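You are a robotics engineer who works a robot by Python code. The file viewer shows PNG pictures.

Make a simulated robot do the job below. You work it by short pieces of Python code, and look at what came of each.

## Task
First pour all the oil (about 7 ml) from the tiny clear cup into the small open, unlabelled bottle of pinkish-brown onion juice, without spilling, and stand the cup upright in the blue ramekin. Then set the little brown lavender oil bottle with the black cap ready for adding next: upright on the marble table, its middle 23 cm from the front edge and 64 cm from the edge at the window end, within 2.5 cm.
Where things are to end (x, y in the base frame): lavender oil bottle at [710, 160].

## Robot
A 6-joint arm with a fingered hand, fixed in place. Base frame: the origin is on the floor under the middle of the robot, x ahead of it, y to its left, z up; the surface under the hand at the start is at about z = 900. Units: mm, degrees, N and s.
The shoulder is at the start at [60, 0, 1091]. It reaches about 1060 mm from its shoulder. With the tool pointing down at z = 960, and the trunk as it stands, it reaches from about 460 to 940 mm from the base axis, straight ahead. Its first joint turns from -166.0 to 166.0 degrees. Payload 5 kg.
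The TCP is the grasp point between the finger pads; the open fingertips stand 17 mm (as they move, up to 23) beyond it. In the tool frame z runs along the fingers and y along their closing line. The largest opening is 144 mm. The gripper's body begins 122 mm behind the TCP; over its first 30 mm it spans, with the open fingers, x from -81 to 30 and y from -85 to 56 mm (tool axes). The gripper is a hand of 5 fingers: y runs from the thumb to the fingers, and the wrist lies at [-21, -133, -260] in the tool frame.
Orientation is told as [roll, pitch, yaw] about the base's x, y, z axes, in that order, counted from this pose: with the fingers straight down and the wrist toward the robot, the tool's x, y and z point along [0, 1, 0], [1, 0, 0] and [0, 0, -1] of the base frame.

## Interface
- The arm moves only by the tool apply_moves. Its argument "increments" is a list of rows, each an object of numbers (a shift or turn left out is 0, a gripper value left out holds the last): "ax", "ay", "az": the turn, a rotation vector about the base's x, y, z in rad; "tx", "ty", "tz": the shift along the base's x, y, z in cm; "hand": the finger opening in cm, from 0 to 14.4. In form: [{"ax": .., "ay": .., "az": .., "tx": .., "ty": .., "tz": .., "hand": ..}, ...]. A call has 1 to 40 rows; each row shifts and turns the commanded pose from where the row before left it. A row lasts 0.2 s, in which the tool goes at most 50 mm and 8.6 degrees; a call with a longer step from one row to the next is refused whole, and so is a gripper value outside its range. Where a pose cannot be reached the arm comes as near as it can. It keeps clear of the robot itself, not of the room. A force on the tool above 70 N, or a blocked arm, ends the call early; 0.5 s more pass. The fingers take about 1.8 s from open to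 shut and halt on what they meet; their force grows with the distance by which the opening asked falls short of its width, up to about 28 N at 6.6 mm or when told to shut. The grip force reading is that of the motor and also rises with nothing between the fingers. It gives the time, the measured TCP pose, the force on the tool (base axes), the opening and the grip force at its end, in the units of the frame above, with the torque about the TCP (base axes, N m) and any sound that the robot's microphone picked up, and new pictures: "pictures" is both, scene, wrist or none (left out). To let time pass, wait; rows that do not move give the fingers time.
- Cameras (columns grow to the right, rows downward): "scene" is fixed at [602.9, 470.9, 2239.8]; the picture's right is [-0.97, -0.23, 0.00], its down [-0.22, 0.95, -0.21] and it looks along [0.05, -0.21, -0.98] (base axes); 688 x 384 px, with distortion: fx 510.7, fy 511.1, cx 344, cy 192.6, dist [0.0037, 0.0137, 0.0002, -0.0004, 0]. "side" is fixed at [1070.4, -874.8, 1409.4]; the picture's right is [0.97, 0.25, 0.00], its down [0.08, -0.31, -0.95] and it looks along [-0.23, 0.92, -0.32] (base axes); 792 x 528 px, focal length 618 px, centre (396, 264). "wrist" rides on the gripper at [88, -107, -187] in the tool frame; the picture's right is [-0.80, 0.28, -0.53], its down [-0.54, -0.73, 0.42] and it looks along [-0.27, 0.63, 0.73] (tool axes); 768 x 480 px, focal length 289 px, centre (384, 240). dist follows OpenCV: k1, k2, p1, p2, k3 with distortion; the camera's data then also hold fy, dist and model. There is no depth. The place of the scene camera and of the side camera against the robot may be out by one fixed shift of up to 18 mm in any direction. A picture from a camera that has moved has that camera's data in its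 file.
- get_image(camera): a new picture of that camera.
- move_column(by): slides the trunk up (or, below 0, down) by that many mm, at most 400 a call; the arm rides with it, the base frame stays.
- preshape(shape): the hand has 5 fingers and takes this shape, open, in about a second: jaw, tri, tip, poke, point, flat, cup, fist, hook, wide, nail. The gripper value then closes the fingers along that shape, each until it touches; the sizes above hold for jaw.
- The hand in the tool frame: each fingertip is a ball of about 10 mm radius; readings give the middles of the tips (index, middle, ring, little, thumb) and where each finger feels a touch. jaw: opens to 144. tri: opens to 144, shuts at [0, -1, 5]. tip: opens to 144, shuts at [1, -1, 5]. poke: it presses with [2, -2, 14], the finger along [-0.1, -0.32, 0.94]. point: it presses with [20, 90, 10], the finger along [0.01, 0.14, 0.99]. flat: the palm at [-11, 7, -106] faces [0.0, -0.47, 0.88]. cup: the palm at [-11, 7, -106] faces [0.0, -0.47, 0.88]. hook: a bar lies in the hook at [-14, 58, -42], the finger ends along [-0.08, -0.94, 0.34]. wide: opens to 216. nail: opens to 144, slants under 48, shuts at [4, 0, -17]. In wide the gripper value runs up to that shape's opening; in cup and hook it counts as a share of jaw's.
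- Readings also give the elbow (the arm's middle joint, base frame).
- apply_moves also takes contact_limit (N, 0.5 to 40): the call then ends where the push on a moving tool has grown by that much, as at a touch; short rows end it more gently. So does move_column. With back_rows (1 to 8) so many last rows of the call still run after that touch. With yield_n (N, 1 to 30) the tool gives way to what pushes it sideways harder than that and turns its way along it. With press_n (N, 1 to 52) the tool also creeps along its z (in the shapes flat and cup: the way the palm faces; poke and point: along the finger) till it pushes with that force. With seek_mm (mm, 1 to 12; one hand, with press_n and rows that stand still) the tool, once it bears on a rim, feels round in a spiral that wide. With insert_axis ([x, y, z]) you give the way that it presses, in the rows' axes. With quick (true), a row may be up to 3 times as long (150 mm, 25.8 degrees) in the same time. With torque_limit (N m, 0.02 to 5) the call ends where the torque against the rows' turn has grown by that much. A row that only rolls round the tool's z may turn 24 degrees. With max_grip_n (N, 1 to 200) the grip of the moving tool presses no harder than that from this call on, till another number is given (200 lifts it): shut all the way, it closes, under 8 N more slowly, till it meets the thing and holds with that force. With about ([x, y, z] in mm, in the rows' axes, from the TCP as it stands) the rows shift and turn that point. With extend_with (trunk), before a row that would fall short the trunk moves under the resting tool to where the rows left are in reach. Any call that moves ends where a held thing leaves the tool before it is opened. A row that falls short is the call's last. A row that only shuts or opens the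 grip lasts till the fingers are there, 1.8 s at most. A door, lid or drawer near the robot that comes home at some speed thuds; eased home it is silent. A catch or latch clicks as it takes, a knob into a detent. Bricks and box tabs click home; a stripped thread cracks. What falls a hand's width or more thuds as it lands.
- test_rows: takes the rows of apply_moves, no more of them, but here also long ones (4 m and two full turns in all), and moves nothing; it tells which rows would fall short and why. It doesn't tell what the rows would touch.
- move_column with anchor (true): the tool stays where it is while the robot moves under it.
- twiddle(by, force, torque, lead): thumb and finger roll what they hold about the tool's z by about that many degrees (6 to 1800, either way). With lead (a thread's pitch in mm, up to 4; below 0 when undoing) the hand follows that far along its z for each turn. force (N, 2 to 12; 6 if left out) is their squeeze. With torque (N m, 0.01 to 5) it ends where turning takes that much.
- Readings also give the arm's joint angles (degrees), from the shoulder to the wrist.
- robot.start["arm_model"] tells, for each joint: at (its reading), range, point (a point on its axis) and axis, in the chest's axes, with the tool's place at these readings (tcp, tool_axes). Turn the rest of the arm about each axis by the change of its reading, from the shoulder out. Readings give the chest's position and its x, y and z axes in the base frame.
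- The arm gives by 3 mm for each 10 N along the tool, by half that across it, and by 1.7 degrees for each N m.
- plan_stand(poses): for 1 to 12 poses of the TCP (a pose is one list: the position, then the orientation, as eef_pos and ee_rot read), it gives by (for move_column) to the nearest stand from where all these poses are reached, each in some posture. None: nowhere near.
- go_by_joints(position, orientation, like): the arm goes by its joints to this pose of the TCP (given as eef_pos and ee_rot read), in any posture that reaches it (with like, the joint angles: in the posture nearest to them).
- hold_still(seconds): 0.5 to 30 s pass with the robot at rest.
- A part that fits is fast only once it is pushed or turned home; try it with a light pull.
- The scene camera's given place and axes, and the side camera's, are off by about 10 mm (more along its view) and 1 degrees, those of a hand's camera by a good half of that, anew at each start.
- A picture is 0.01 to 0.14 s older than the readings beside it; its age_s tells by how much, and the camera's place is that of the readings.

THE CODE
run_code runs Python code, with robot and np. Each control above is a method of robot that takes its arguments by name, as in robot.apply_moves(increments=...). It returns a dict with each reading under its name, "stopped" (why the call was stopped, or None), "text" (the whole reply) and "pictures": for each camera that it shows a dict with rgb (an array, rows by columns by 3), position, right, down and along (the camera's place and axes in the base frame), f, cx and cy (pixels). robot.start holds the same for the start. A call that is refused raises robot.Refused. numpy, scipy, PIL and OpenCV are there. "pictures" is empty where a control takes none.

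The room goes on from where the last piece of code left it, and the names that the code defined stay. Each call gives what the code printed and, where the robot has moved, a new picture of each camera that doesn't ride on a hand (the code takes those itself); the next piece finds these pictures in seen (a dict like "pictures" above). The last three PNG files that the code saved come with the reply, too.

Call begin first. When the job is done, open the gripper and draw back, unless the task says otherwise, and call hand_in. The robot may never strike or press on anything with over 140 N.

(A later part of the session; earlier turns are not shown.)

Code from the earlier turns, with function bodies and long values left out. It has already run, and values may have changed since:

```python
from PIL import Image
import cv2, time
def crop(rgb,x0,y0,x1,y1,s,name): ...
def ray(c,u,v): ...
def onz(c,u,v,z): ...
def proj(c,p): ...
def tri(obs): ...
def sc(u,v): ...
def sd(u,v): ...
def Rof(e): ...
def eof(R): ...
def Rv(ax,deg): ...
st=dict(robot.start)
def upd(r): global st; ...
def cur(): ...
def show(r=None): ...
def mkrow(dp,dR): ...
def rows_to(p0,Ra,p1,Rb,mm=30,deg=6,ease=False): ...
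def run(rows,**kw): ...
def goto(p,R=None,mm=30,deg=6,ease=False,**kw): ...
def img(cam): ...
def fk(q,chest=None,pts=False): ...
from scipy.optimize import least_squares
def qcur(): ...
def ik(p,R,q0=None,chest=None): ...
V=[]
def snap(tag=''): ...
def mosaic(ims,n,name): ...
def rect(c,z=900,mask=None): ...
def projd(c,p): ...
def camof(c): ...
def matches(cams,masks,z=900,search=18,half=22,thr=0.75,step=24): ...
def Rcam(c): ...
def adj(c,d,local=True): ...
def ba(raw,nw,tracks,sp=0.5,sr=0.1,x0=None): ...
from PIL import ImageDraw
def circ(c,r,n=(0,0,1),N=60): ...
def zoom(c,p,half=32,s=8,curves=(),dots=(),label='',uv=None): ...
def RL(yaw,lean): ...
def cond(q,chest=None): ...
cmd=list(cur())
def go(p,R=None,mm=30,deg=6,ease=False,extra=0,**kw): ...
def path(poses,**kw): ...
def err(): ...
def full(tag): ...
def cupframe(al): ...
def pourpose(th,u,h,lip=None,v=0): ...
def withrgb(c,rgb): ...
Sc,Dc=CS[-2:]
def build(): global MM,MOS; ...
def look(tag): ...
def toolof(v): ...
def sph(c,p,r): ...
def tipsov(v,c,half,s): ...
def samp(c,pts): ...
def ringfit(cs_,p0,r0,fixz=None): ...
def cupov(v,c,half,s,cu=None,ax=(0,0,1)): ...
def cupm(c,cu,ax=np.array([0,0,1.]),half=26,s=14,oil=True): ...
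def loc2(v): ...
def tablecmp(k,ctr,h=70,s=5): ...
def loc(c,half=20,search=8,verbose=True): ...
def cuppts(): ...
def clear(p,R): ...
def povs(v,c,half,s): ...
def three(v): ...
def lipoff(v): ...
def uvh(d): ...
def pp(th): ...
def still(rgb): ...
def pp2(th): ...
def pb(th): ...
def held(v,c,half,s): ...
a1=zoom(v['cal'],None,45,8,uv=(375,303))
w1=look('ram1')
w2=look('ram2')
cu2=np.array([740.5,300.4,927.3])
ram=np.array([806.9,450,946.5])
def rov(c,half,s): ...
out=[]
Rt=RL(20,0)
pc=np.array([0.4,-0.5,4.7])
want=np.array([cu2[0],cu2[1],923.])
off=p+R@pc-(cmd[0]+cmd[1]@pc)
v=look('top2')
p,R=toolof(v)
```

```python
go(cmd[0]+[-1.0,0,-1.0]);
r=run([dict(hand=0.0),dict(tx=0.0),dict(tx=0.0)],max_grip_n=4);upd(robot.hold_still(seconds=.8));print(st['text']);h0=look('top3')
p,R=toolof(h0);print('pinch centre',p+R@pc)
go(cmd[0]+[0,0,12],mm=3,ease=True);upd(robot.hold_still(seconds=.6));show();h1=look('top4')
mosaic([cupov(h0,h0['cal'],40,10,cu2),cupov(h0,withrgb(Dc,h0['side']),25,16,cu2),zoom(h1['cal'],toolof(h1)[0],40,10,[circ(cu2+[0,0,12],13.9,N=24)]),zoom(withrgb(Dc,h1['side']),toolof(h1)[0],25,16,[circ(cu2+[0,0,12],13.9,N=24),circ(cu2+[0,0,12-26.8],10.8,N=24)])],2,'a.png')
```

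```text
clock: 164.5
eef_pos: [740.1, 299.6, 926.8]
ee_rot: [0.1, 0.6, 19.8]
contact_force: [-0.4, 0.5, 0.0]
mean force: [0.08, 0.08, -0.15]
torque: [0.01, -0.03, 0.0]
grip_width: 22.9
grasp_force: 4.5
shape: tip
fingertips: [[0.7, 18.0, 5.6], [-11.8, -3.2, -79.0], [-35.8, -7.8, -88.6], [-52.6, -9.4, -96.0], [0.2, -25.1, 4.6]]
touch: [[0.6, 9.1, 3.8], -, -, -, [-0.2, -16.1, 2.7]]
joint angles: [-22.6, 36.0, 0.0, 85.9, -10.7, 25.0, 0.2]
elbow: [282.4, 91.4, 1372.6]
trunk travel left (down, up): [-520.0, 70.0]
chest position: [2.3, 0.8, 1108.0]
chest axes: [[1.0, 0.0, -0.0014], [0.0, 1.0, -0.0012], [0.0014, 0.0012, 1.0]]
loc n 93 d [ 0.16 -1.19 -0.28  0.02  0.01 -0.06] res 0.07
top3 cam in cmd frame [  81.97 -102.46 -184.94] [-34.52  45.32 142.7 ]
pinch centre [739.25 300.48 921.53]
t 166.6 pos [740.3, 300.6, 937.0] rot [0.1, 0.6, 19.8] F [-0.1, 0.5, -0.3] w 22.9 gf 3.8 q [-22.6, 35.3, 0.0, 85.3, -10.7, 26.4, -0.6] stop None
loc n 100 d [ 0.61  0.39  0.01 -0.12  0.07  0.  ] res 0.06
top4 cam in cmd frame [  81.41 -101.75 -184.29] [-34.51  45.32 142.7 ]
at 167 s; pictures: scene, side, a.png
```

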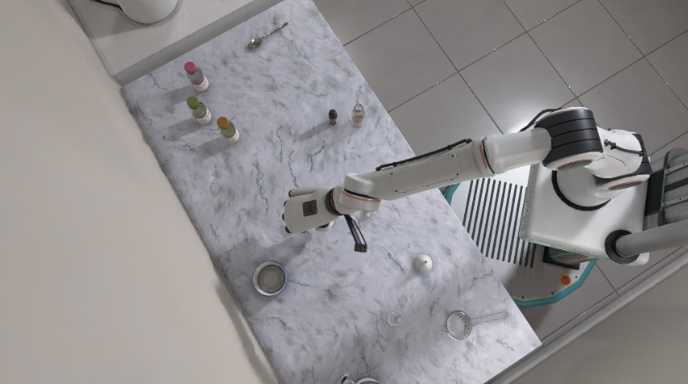

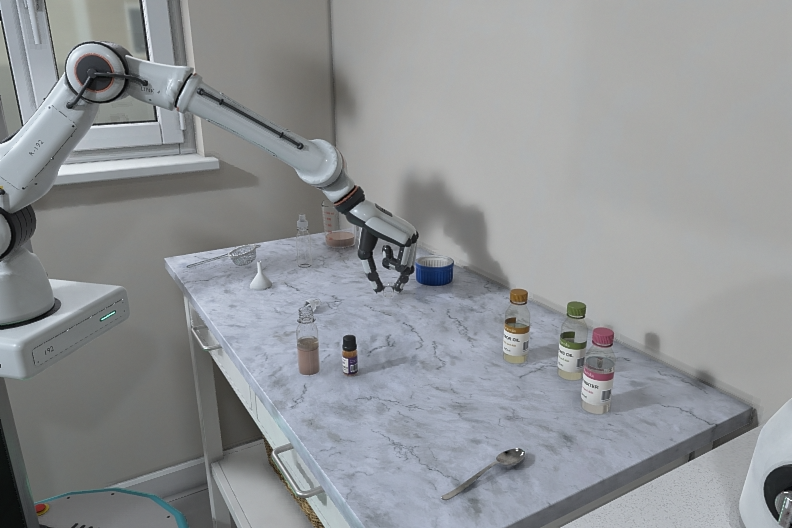

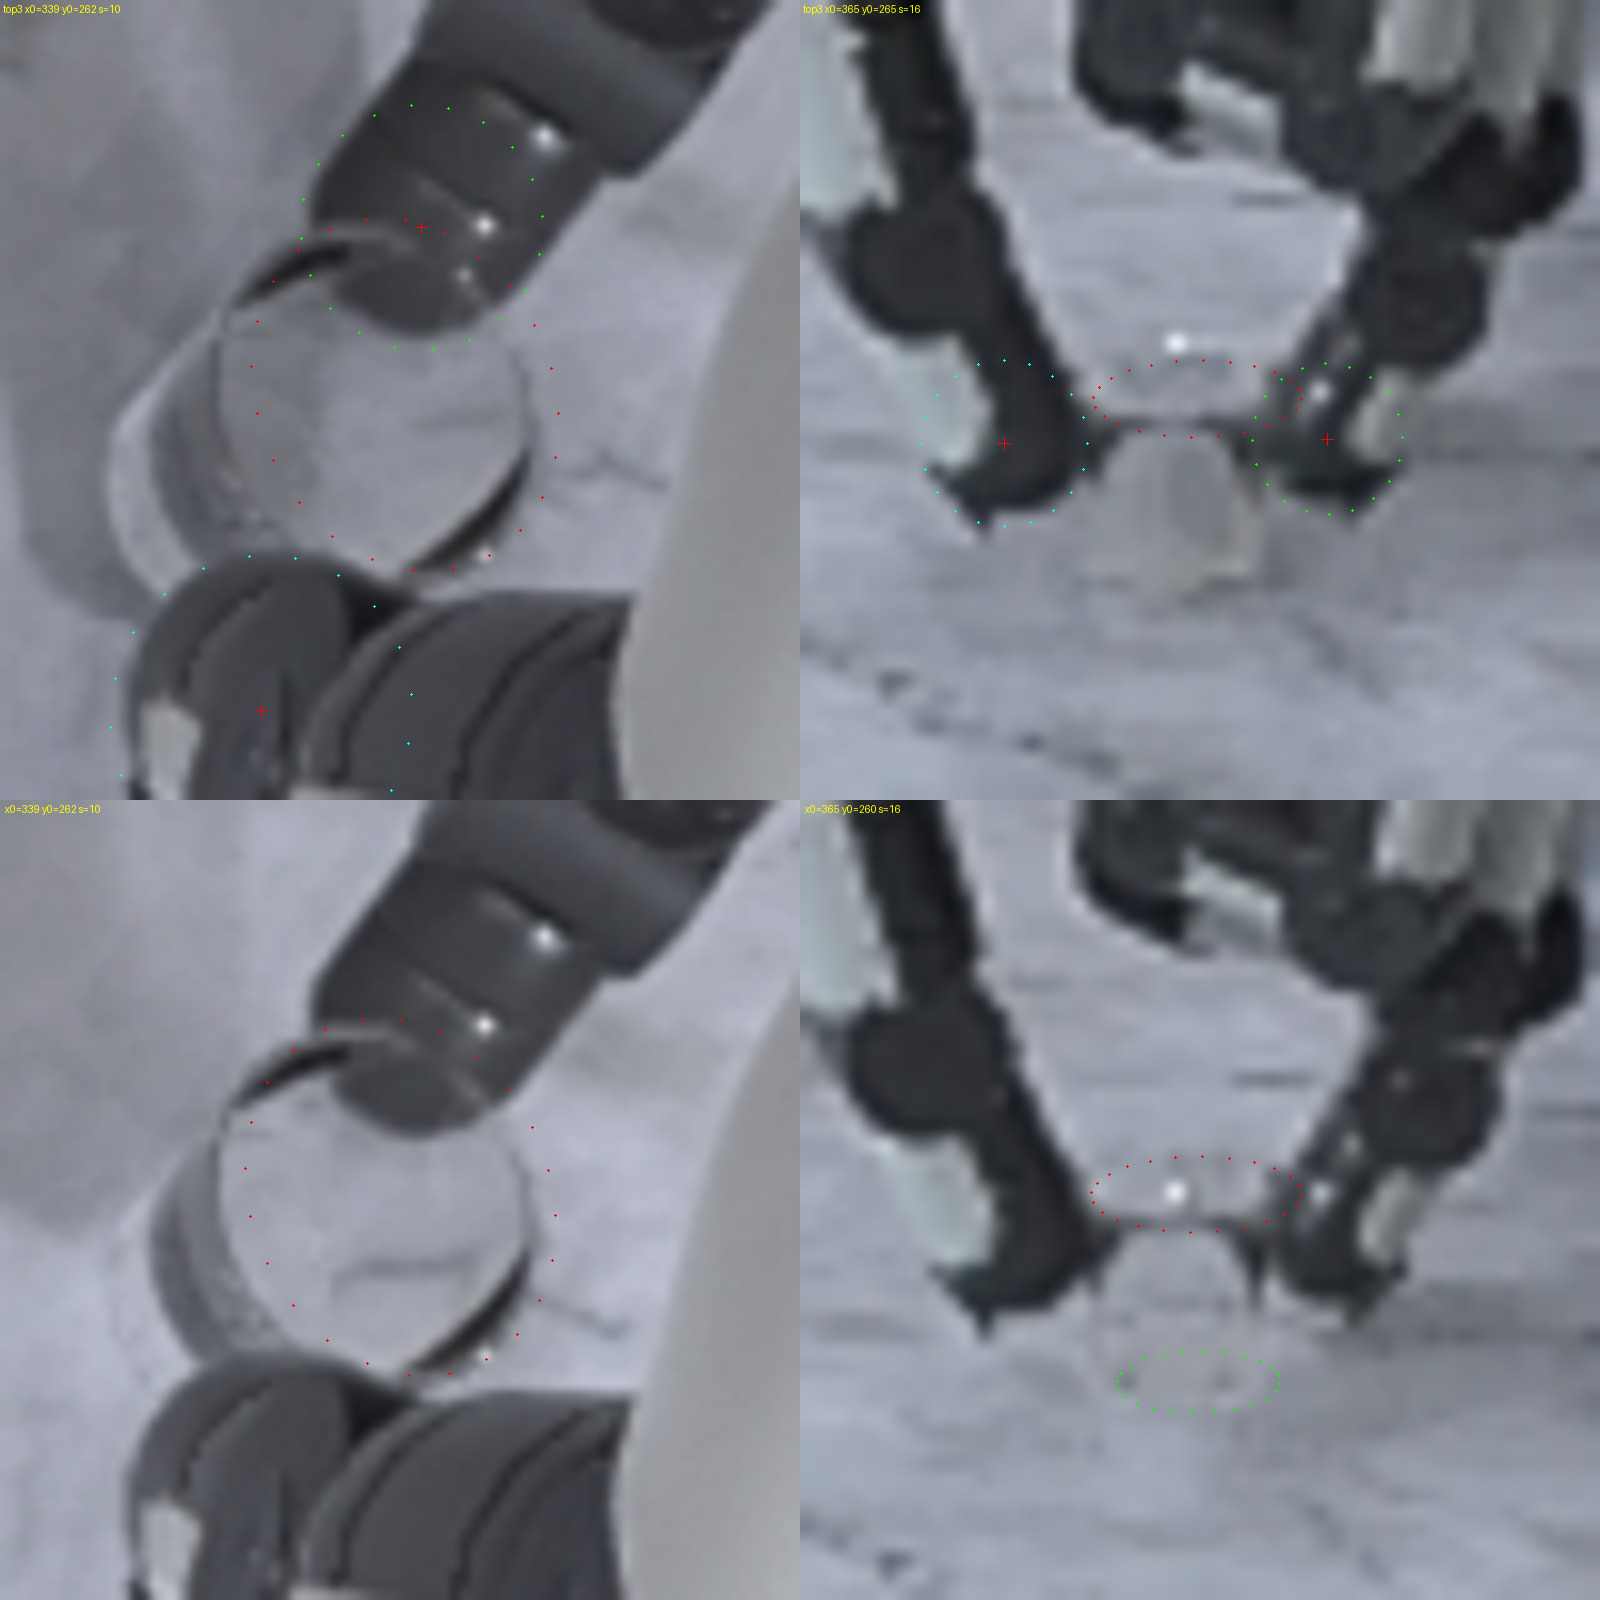

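```python
cb=np.array([0.8,-1.3,25.7])   # middle of the finger span, at the height of the cup's base
def at_ram(zb): return np.array([ram[0],ram[1],zb])-Rt@cb
rows=rows_to(cmd[0],cmd[1],cmd[0]+[0,0,55],Rt,1000,180)+rows_to(cmd[0]+[0,0,55],Rt,at_ram(968),Rt,1000,180)+rows_to(at_ram(968),Rt,at_ram(908),Rt,1000,180)
print(robot.test_rows(increments=rows)['text'])
go(cmd[0]+[0,0,55],mm=12,ease=True)
go(at_ram(968),Rt,mm=18,ease=True);upd(robot.hold_still(seconds=.6));show();print(err());v=look('r1')
p,R=toolof(v);off=p+R@cb-(cmd[0]+cmd[1]@cb);print('off',off)
go(at_ram(925)-off,Rt,mm=4,contact_limit=2.5);upd(robot.hold_still(seconds=.6));show();print(err());v=look('r2')
p,R=toolof(v);print('base',p+R@cb)
def rview(v,c,half,s):
    p,R=toolof(v);return zoom(c,ram,half,s,[circ(ram,44,N=40),circ(ram,40,N=40)],[p+R@v['tips'][0],p+R@v['tips'][4]],v['tag'])
mosaic([rview(v,v['cal'],75,6),rview(v,withrgb(Dc,v['side']),30,15)],2,'a.png')
```

```text
every row is in reach
fingertips at the last pose, as now bent (base frame): [[825.0, 457.0, 925.0], [809.0, 437.0, 1009.0], [814.0, 413.0, 1019.0], [818.0, 398.0, 1027.0], [785.0, 441.0, 928.0]]
t 172.6 pos [809.8, 449.9, 990.4] rot [0.0, 0.3, 19.8] F [0.5, 0.9, -0.2] w 22.9 gf 3.6 q [-31.3, 59.8, 0.0, 35.5, -24.3, 57.0, 0.2] stop None
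(array([ 1.4 ,  0.21, -3.3 ]), array([-0.1 ,  0.28, -0.2 ]))
loc n 74 d [ 0.72  0.1   0.99 -0.03  0.04  0.02] res 0.06
r1 cam in cmd frame [  81.84 -101.64 -184.98] [-34.69  45.57 142.58]
off [ 1.18  0.2  -2.03]
t 175.8 pos [808.1, 449.6, 952.0] rot [0.0, 0.3, 19.8] F [0.3, 0.4, -0.1] w 22.9 gf 4.3 q [-31.4, 59.9, 0.0, 41.0, -23.3, 50.4, 3.5] stop None
(array([ 0.88,  0.11, -0.73]), array([-0.1 ,  0.28, -0.2 ]))
loc n 49 d [-0.69 -1.32  0.35  0.12 -0.07  0.06] res 0.06
r2 cam in cmd frame [  81.87 -102.27 -185.19] [-34.7   45.61 142.58]
base [806.4  449.85 925.26]
at 176 s; pictures: scene, side, a.png
```

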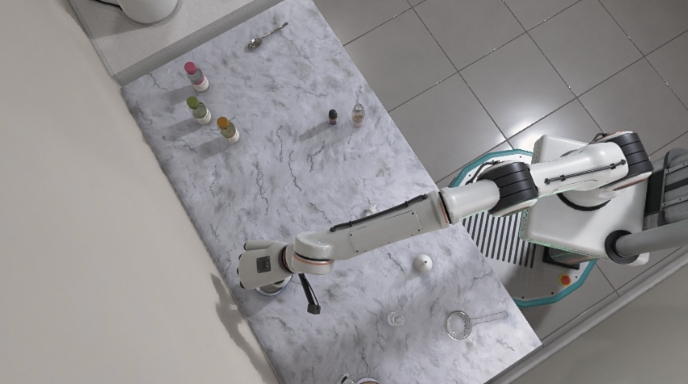

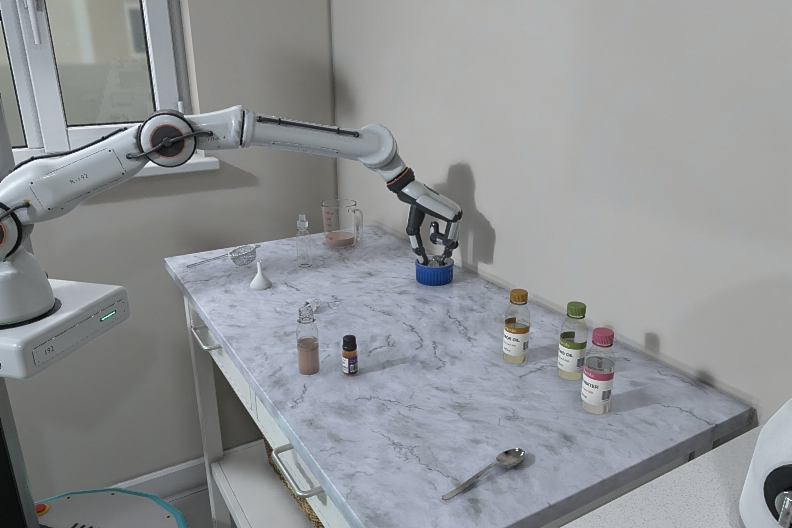

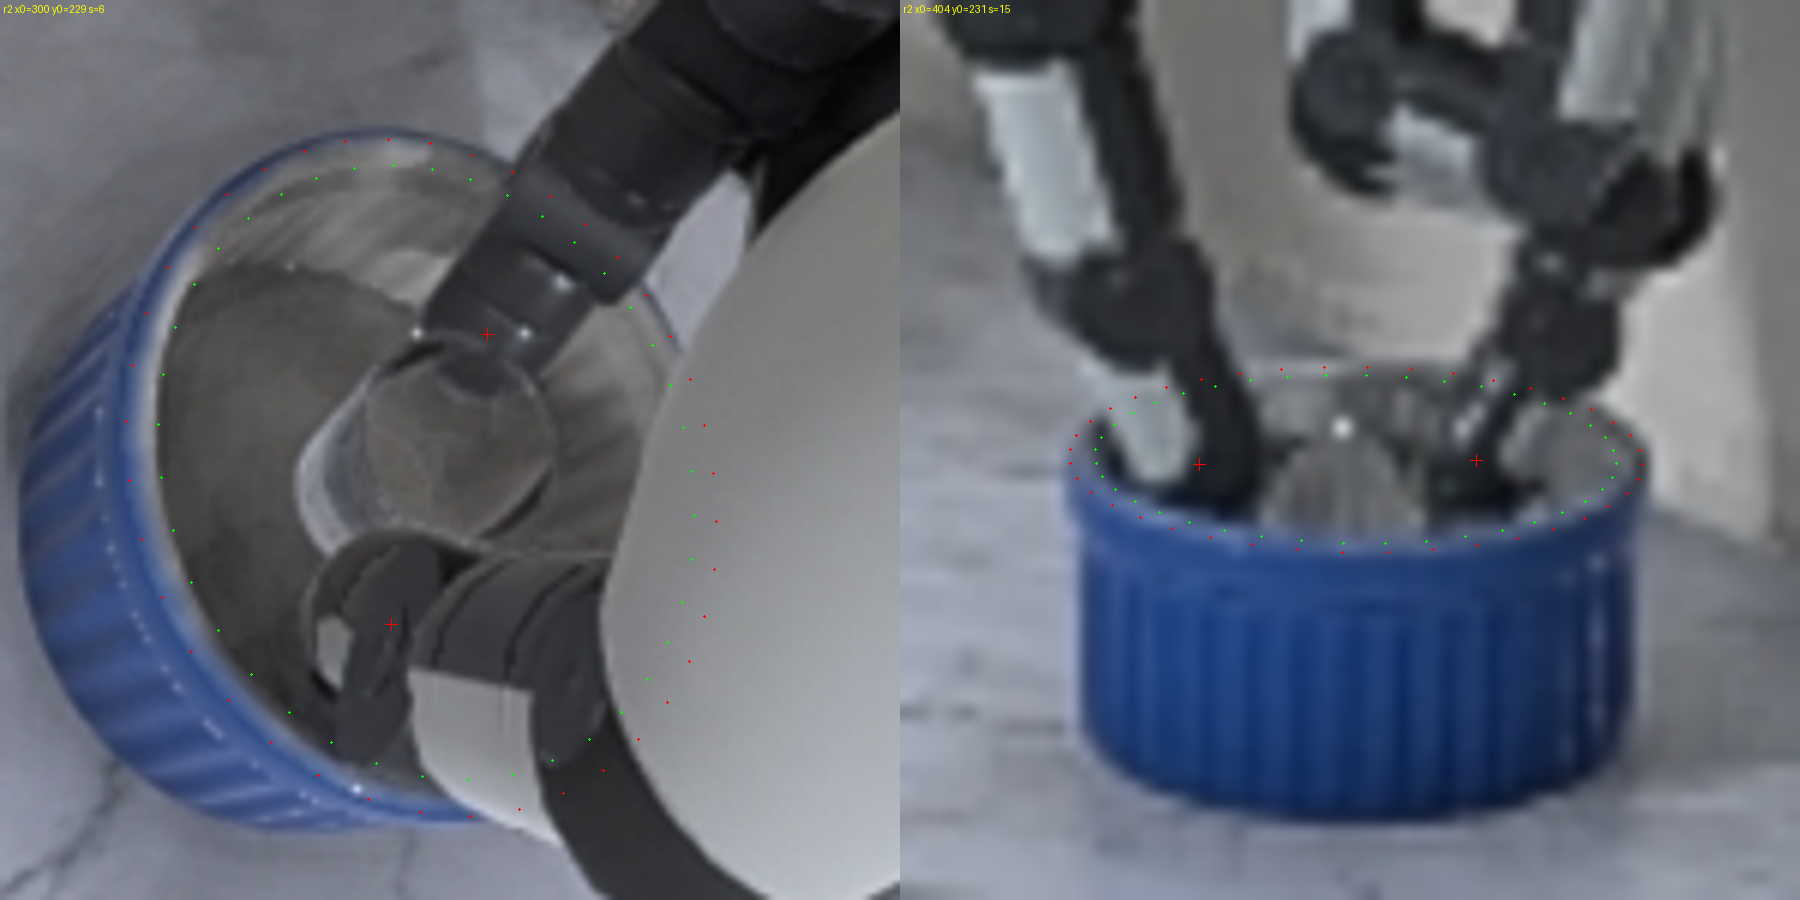

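```python
go(cmd[0]+1.2*Rt[:,1])
go(cmd[0]+[0,0,-8],mm=2,contact_limit=1.8);upd(robot.hold_still(seconds=.6));print(st['text'])
z0=cmd[0].copy()
for i in range(7):
    r=go(cmd[0]+[0,0,-1.5],mm=0.75,contact_limit=2.0);s_=upd(robot.hold_still(seconds=.8))
    mf=[l for l in s_['text'].split('\n') if l.startswith(('mean force','touch'))];print(i,s_['eef_pos'],mf)
    if r['stopped'] or np.linalg.norm(s_['mean force'])>0.8: break
v=look('r3');p,R=toolof(v);print('base',p+R@cb)
mosaic([rview(v,v['cal'],75,6),rview(v,withrgb(Dc,v['side']),30,15)],2,'a.png')
```

```text
clock: 178.2
eef_pos: [809.6, 451.2, 942.0]
ee_rot: [0.0, 0.3, 19.8]
contact_force: [-0.2, -0.5, -0.5]
mean force: [0.11, 0.22, -0.22]
torque: [0.03, -0.01, -0.02]
grip_width: 22.9
grasp_force: 3.9
shape: tip
fingertips: [[0.7, 18.0, 5.6], [-11.8, -3.2, -79.0], [-35.8, -7.8, -88.6], [-52.6, -9.4, -96.0], [0.2, -25.1, 4.6]]
touch: [[0.9, 9.6, 4.3], -, -, -, [0.2, -16.3, 2.6]]
joint angles: [-31.3, 60.6, 0.0, 40.8, -23.2, 49.8, 3.8]
elbow: [338.0, 170.7, 1246.0]
trunk travel left (down, up): [-520.0, 70.0]
chest position: [2.6, 1.4, 1108.0]
chest axes: [[1.0, 0.0, -0.0017], [0.0, 1.0, -0.0017], [0.0017, 0.0017, 1.0]]
0 [807.6, 450.0, 940.8] ['mean force: [-0.15, -0.03, -0.2]', 'touch: [[1.0, 10.1, 3.4], -, -, -, [0.3, -16.6, 3.6]]']
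1 [809.6, 450.0, 940.7] ['mean force: [0.63, 0.77, 1.79]', 'touch: [[1.1, 10.1, 4.0], -, -, -, [-0.5, -21.3, 0.2]]']
loc n 44 d [ 0.15 -0.67 -1.14 -0.01  0.    0.01] res 0.05
r3 cam in cmd frame [  81.9  -102.05 -185.56] [-34.7   45.5  142.61]
base [807.44 450.17 914.51]
at 181 s; pictures: scene, side, a.png
```

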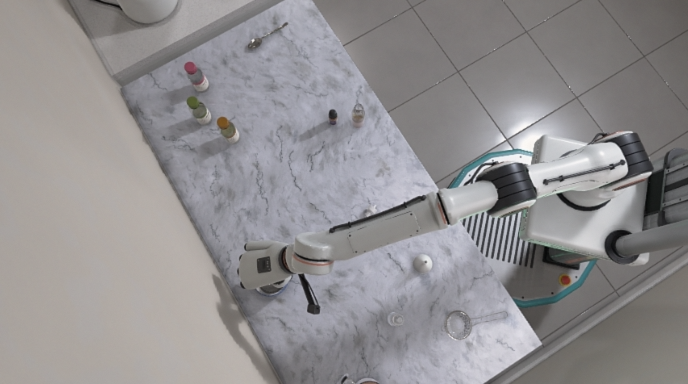

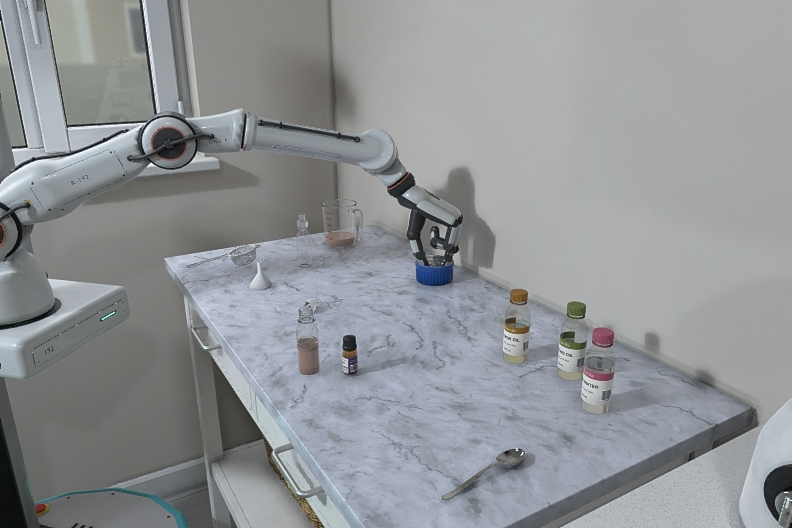

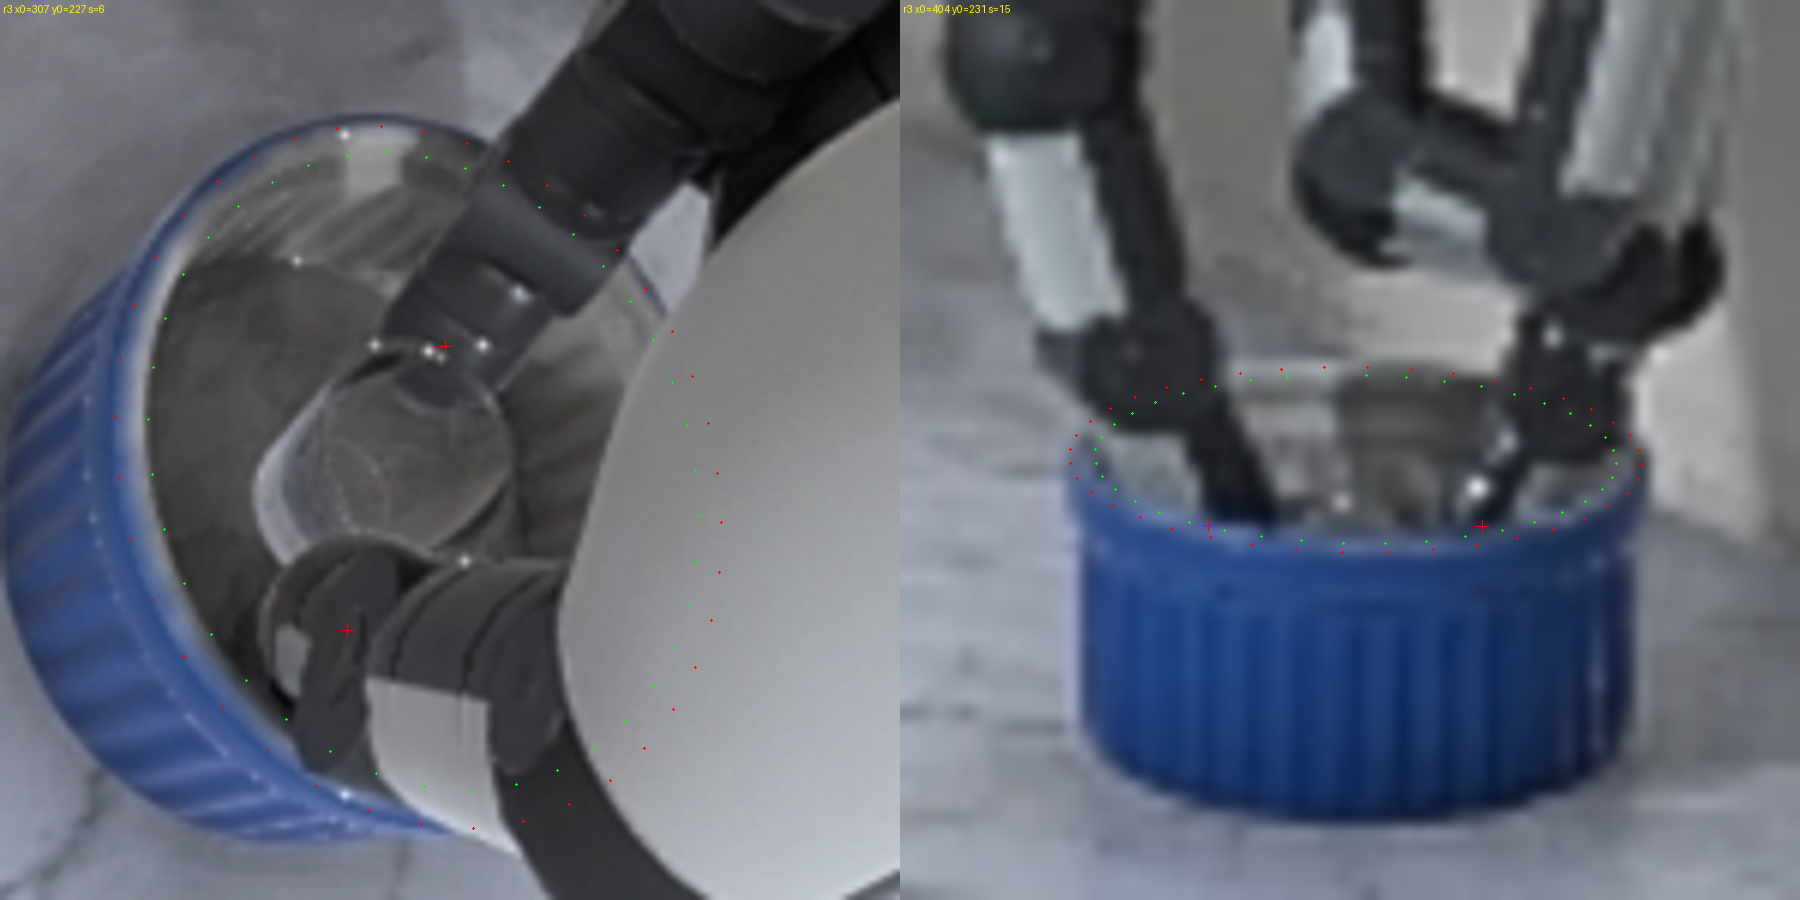

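```python
ob=[(v['cal'],307+a/6,227+b/6) for a,b in [(200,263),(250,258),(300,262),(350,280),(385,300)]]
ob+=[(w1['cal'],225+a/6,162+b/6) for a,b in [(200,262),(300,247),(400,270),(470,330),(510,400),(515,470)]]
ob+=[(V[7]['cal'],192+(a-720)/6,146+b/6) for a,b in [(865,380),(890,300),(960,252),(1050,235),(1150,255),(1220,305),(1255,380),(1257,440)]]
s=least_squares(lambda y:[np.linalg.norm(onz(*o,y[0])[:2]-ram[:2])-y[1] for o in ob],[908,38]);print('floor z, r',s.x,s.fun)
def feel():
    s_=upd(robot.hold_still(seconds=.8));F=Rt.T@np.array(s_['mean force']);print(s_['eef_pos'],'F tool',F,[l for l in s_['text'].split('\n') if l.startswith('touch')],s_['grip_width']);return F
go(cmd[0]+1.3*Rt[:,1]+0.5*Rt[:,0]);F=feel()
for i in range(4):
    r=go(cmd[0]+[0,0,-1.2],mm=0.6,contact_limit=2.5);F=feel()
    if r['stopped'] or np.linalg.norm(F)>0.9: break
v=look('r4');p,R=toolof(v);print('base',p+R@cb)
mosaic([rview(v,v['cal'],75,6),rview(v,withrgb(Dc,v['side']),30,15)],2,'a.png')
```

```text
floor z, r [908.79  38.55] [ 1.18  0.48  0.15 -0.59 -1.06  0.73 -0.25  0.62 -0.55 -0.21  0.05 -0.88  0.51 -0.08 -0.14  0.62  0.81 -0.59 -0.79]
[810.0, 450.6, 939.6] F tool [-0.29 -0.62 -1.35] ['touch: [[1.0, 10.3, 4.0], -, -, -, [0.8, -19.1, 1.2]]'] 22.9
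[809.6, 450.4, 938.3] F tool [ 0.04 -0.47 -2.72] ['touch: [[1.2, 10.7, 3.5], -, -, -, [0.0, -20.6, 0.9]]'] 22.9
loc n 40 d [ 0.82 -0.2   0.54  0.02  0.02 -0.01] res 0.05
r4 cam in cmd frame [  81.74 -101.78 -186.28] [-34.7   45.7  142.55]
base [809.32 451.38 914.25]
at 184 s; pictures: scene, side, a.png
```

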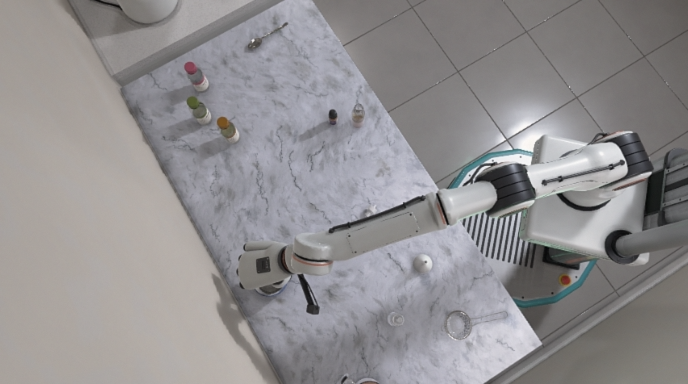

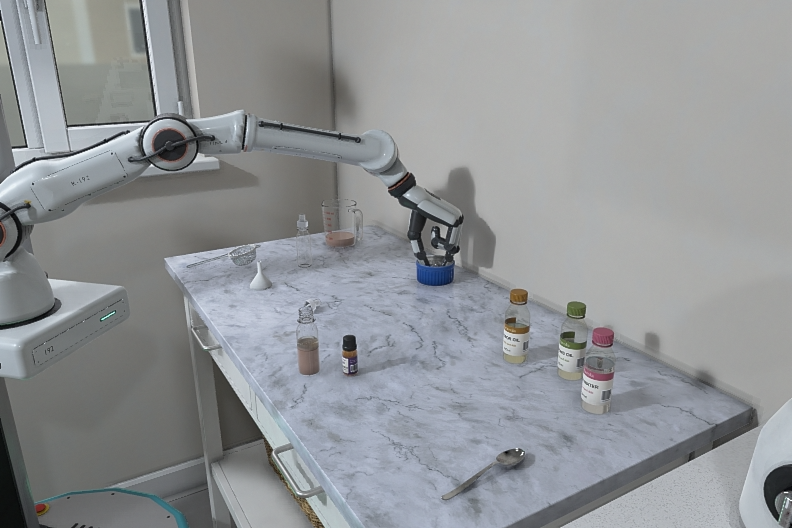

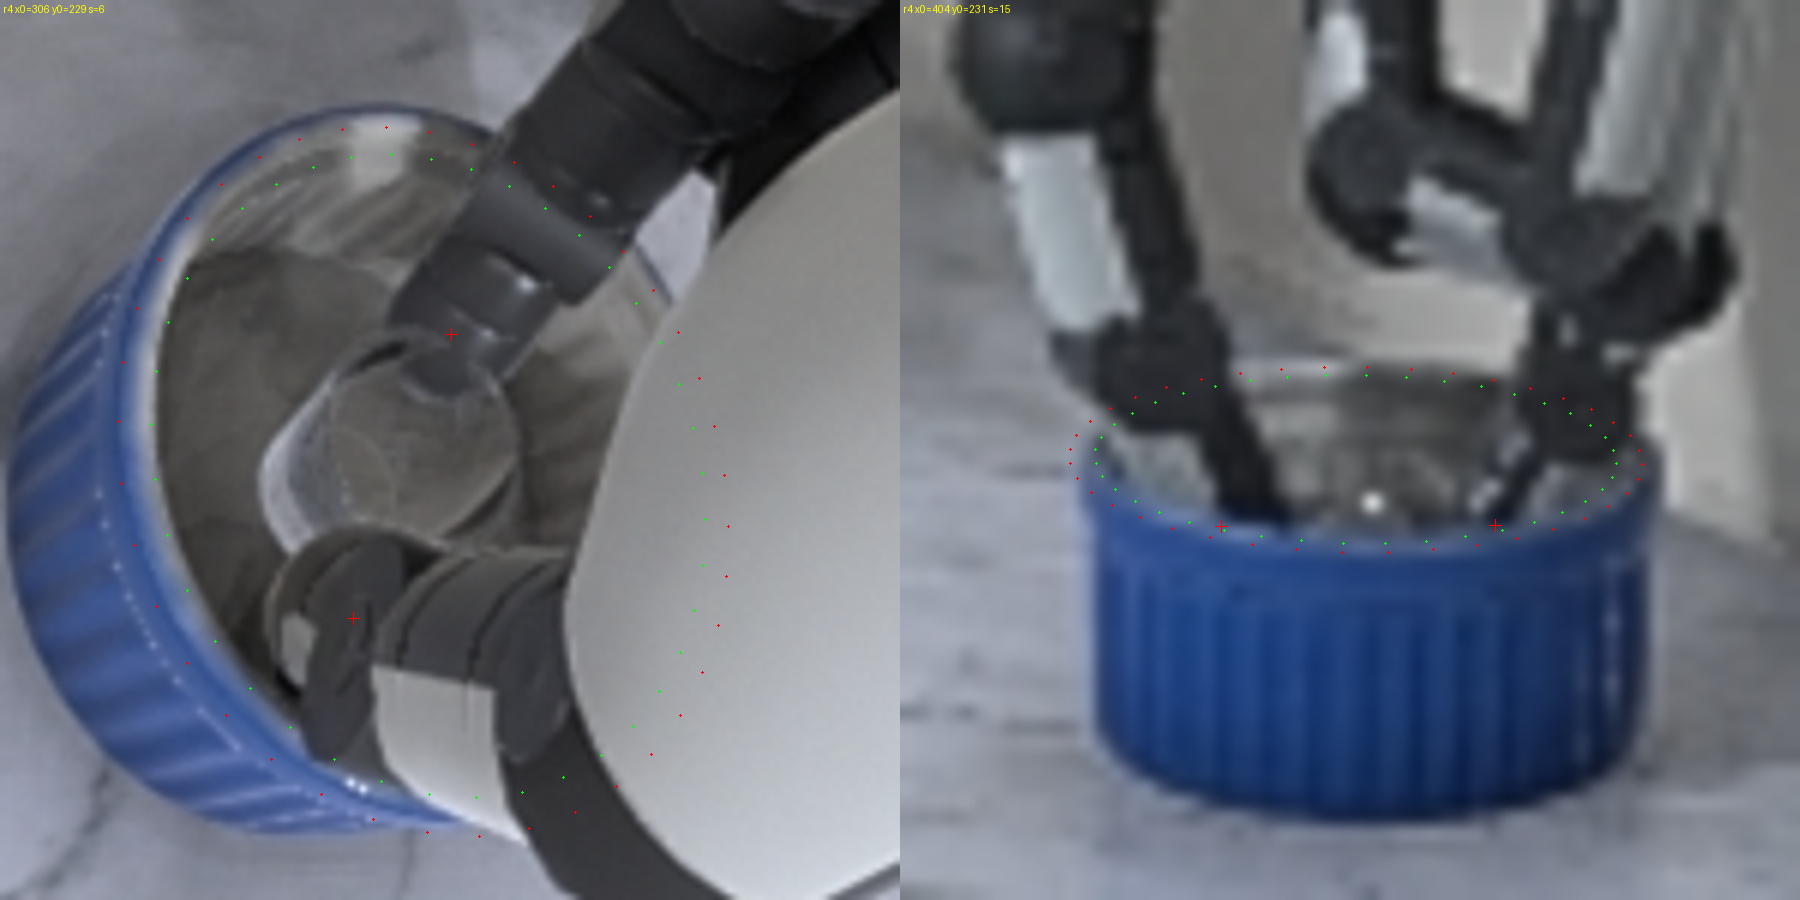

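```python
go(cmd[0]+[0,0,5],mm=1.5);F=feel();k=look('up1')
ims=[rview(k,withrgb(Dc,k['side']),30,12)]
if F[2]<0.8:
    go(cmd[0]+[0,0,42],mm=7,ease=True);upd(robot.hold_still(seconds=.6));k=look('up2');ims.append(rview(k,withrgb(Dc,k['side']),30,12))
    p,R=toolof(k);print('base',p+R@cb);off=p+R@cb-(cmd[0]+cmd[1]@cb)
    spot2=np.array([765,350.])
    go(np.array([*spot2,961])-Rt@cb-off,Rt,mm=15,ease=True)
    go(np.array([*spot2,906])-Rt@cb-off,Rt,mm=8,ease=True);upd(robot.hold_still(seconds=.6));k=look('dn1');p,R=toolof(k);print('base',p+R@cb)
    r=go(cmd[0]+[0,0,900.6-(p+R@cb)[2]],mm=0.8,contact_limit=2.0);F=feel();k=look('dn2');p,R=toolof(k);print('base',p+R@cb)
    ims+=[zoom(k['cal'],p,36,10),zoom(withrgb(Dc,k['side']),p,30,12)]
mosaic(ims,2,'a.png')
```

```text
[809.7, 450.9, 942.7] F tool [-0.15 -0.17  0.14] ['touch: [[1.1, 9.2, 4.8], -, -, -, [0.5, -14.4, 3.3]]'] 22.9
loc n 42 d [ 1.26  0.26 -0.7  -0.05  0.04 -0.01] res 0.05
up1 cam in cmd frame [  81.77 -102.44 -184.23] [-34.72  45.54 142.58]
loc n 67 d [ 0.3   0.16  0.4   0.   -0.01 -0.01] res 0.05
up2 cam in cmd frame [  81.93 -102.09 -184.95] [-34.7   45.54 142.59]
base [808.57 451.17 959.75]
loc n 71 d [-0.38 -0.2   0.35 -0.05  0.05 -0.01] res 0.07
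dn1 cam in cmd frame [  82.19 -101.1  -185.61] [-34.52  45.1  142.72]
base [764.53 350.28 905.96]
[766.3, 349.2, 924.5] F tool [-0.04  0.25  0.01] ['touch: [[0.4, 10.2, 3.6], -, -, -, [-0.1, -14.9, 4.0]]'] 22.9
loc n 65 d [-0.43 -0.98 -0.18 -0.07  0.07  0.01] res 0.07
dn2 cam in cmd frame [  81.94 -100.86 -185.06] [-34.52  45.12 142.72]
base [764.87 350.14 900.06]
at 197 s; pictures: scene, side, a.png
```

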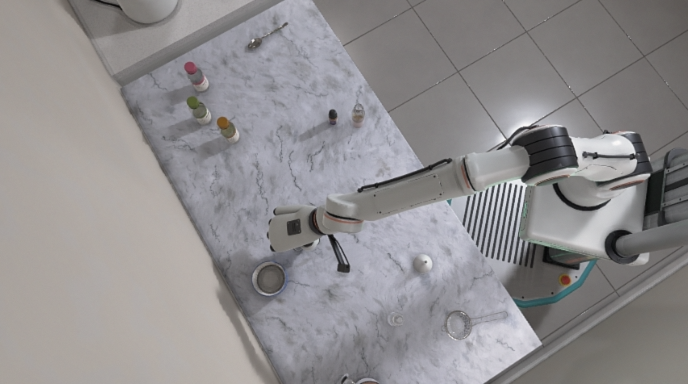

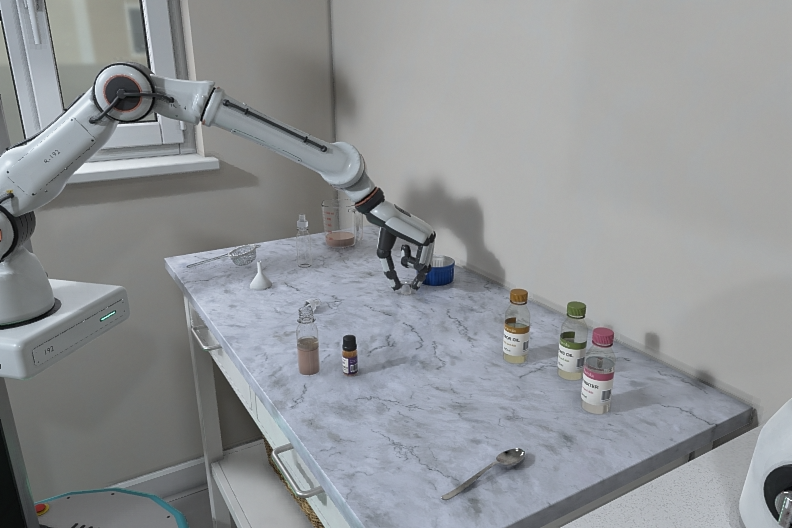

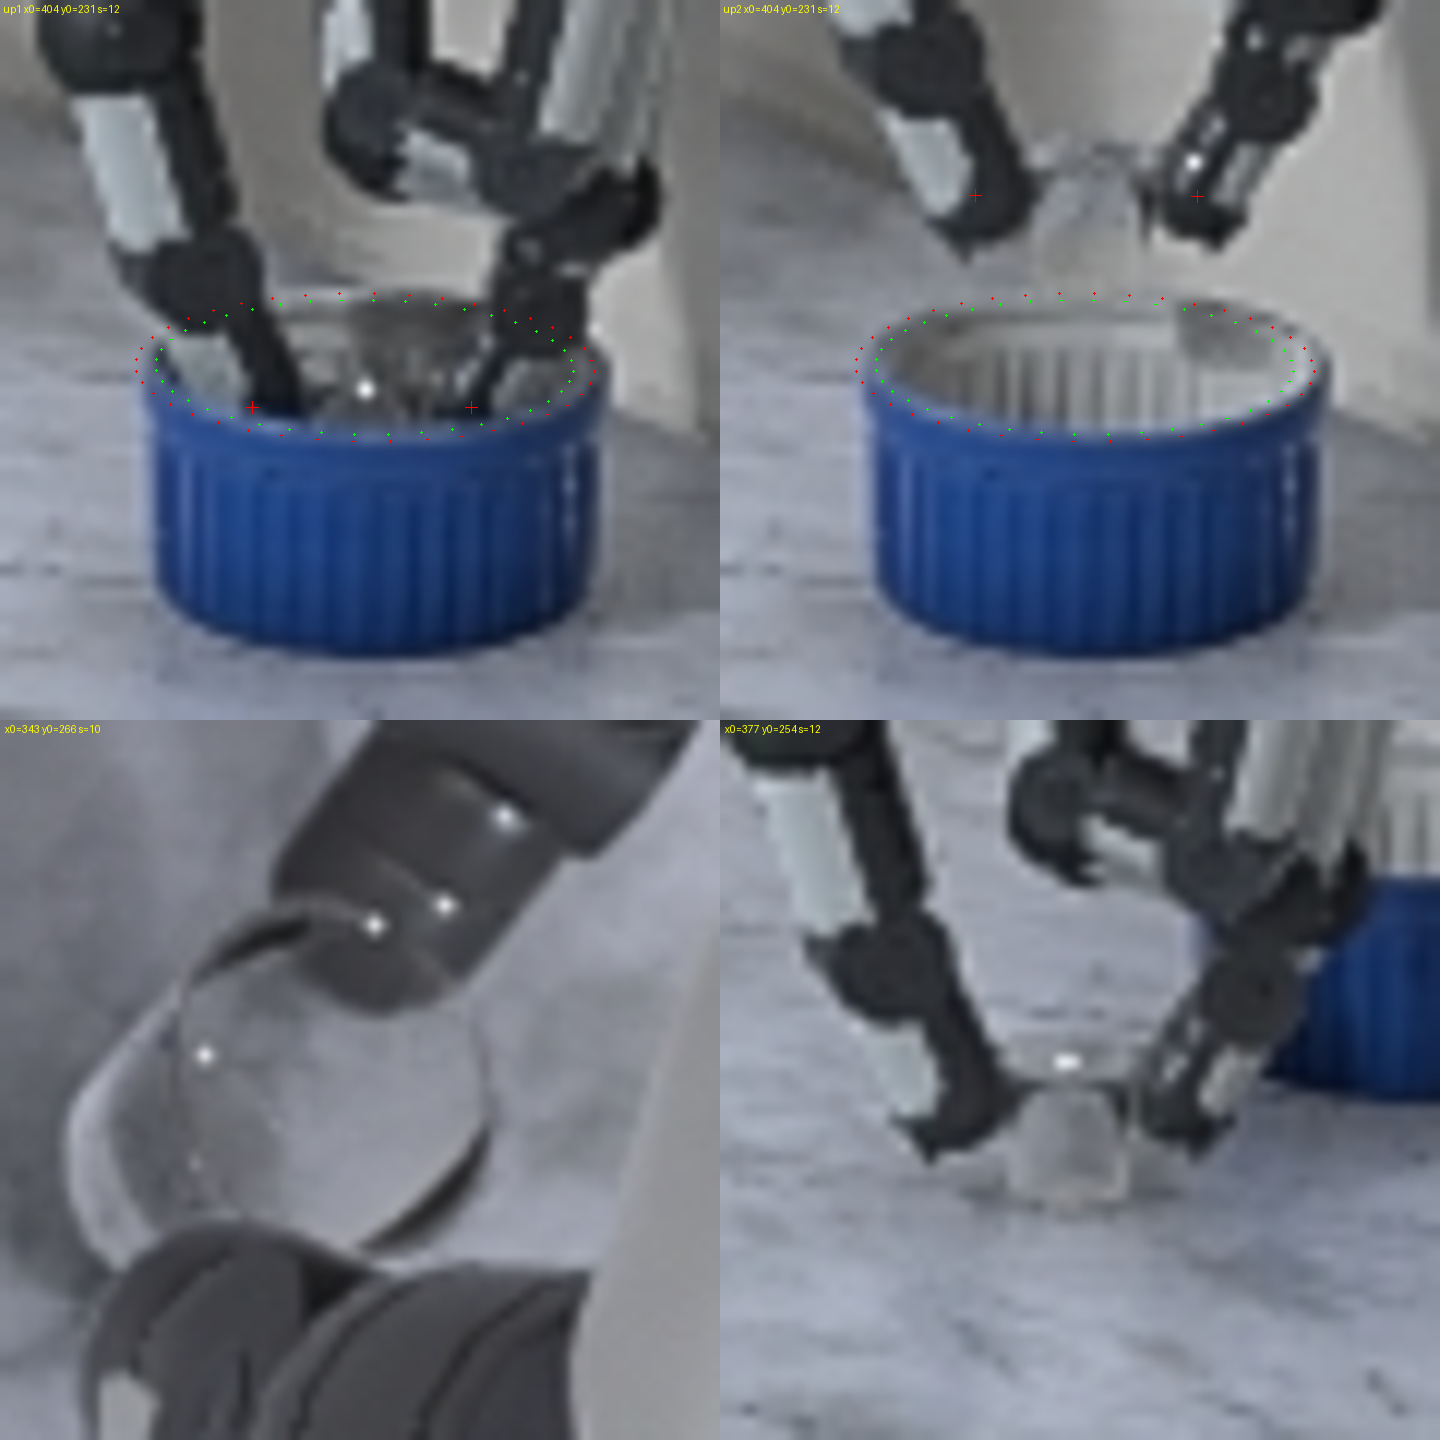

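```python
for i in range(4):
    go(cmd[0]+[0,0,-0.6]);F=feel()
    if F[2]<-0.6:break
zt_cmd=cmd[0][2]-0.3*F[2]   # commanded height at which the cup just stands
print('touch at cmd z',zt_cmd)
run([dict(hand=3.6),dict(tx=0.0),dict(tx=0.0)]);show()
go(np.array([cmd[0][0],cmd[0][1],zt_cmd+7.5])-1.2*Rt[:,1]+0.3*Rt[:,0],mm=2);upd(robot.hold_still(seconds=.6));print(st['fingertips']);k=look('rim1');p,R=toolof(k);print('pinch',p+R@pc)
cu3=toolof(V[-2])[0]+Rt@np.array([1,-3.3,0]);cu3[2]=927.3;print(cu3)
mosaic([cupov(k,k['cal'],45,10,cu3),cupov(k,withrgb(Dc,k['side']),25,18,cu3)],2,'a.png')
```

```text
[766.3, 349.2, 924.5] F tool [-0.33 -0.08  0.16] ['touch: [[1.4, 9.3, 4.1], -, -, -, [0.3, -14.7, 3.5]]'] 22.9
[765.4, 350.2, 924.4] F tool [-0.15  0.22 -0.55] ['touch: [[1.3, 10.1, 5.0], -, -, -, [0.5, -15.1, 3.2]]'] 22.9
[765.3, 350.2, 924.4] F tool [-0.06  0.02 -0.57] ['touch: [[1.1, 10.2, 4.6], -, -, -, [0.3, -15.2, 3.0]]'] 22.4
[766.2, 349.3, 924.5] F tool [ 0.29 -0.5  -2.04] ['touch: [[0.4, 9.3, 4.7], -, -, -, [0.0, -15.2, 2.6]]'] 22.4
touch at cmd z 926.6205398858261
t 204.0 pos [766.5, 349.7, 923.4] rot [0.2, 0.6, 19.7] F [0.3, 0.2, 0.8] w 37.8 gf 0.0 q [-25.7, 43.2, 0.0, 74.2, -15.7, 30.6, 4.1] stop None
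[[-0.1, 29.1, 5.8], [-12.7, -5.3, -66.5], [-35.2, -9.6, -77.2], [-51.3, -11.5, -87.7], [-0.4, -29.2, 3.5]]
loc n 69 d [-1.02 -1.15 -0.57 -0.05 -0.05 -0.01] res 0.06
rim1 cam in cmd frame [  82.46 -100.96 -185.31] [-34.53  45.11 142.72]
pinch [764.49 350.4  927.02]
[763.21 349.72 927.3 ]
at 206 s; pictures: scene, side, a.png
```

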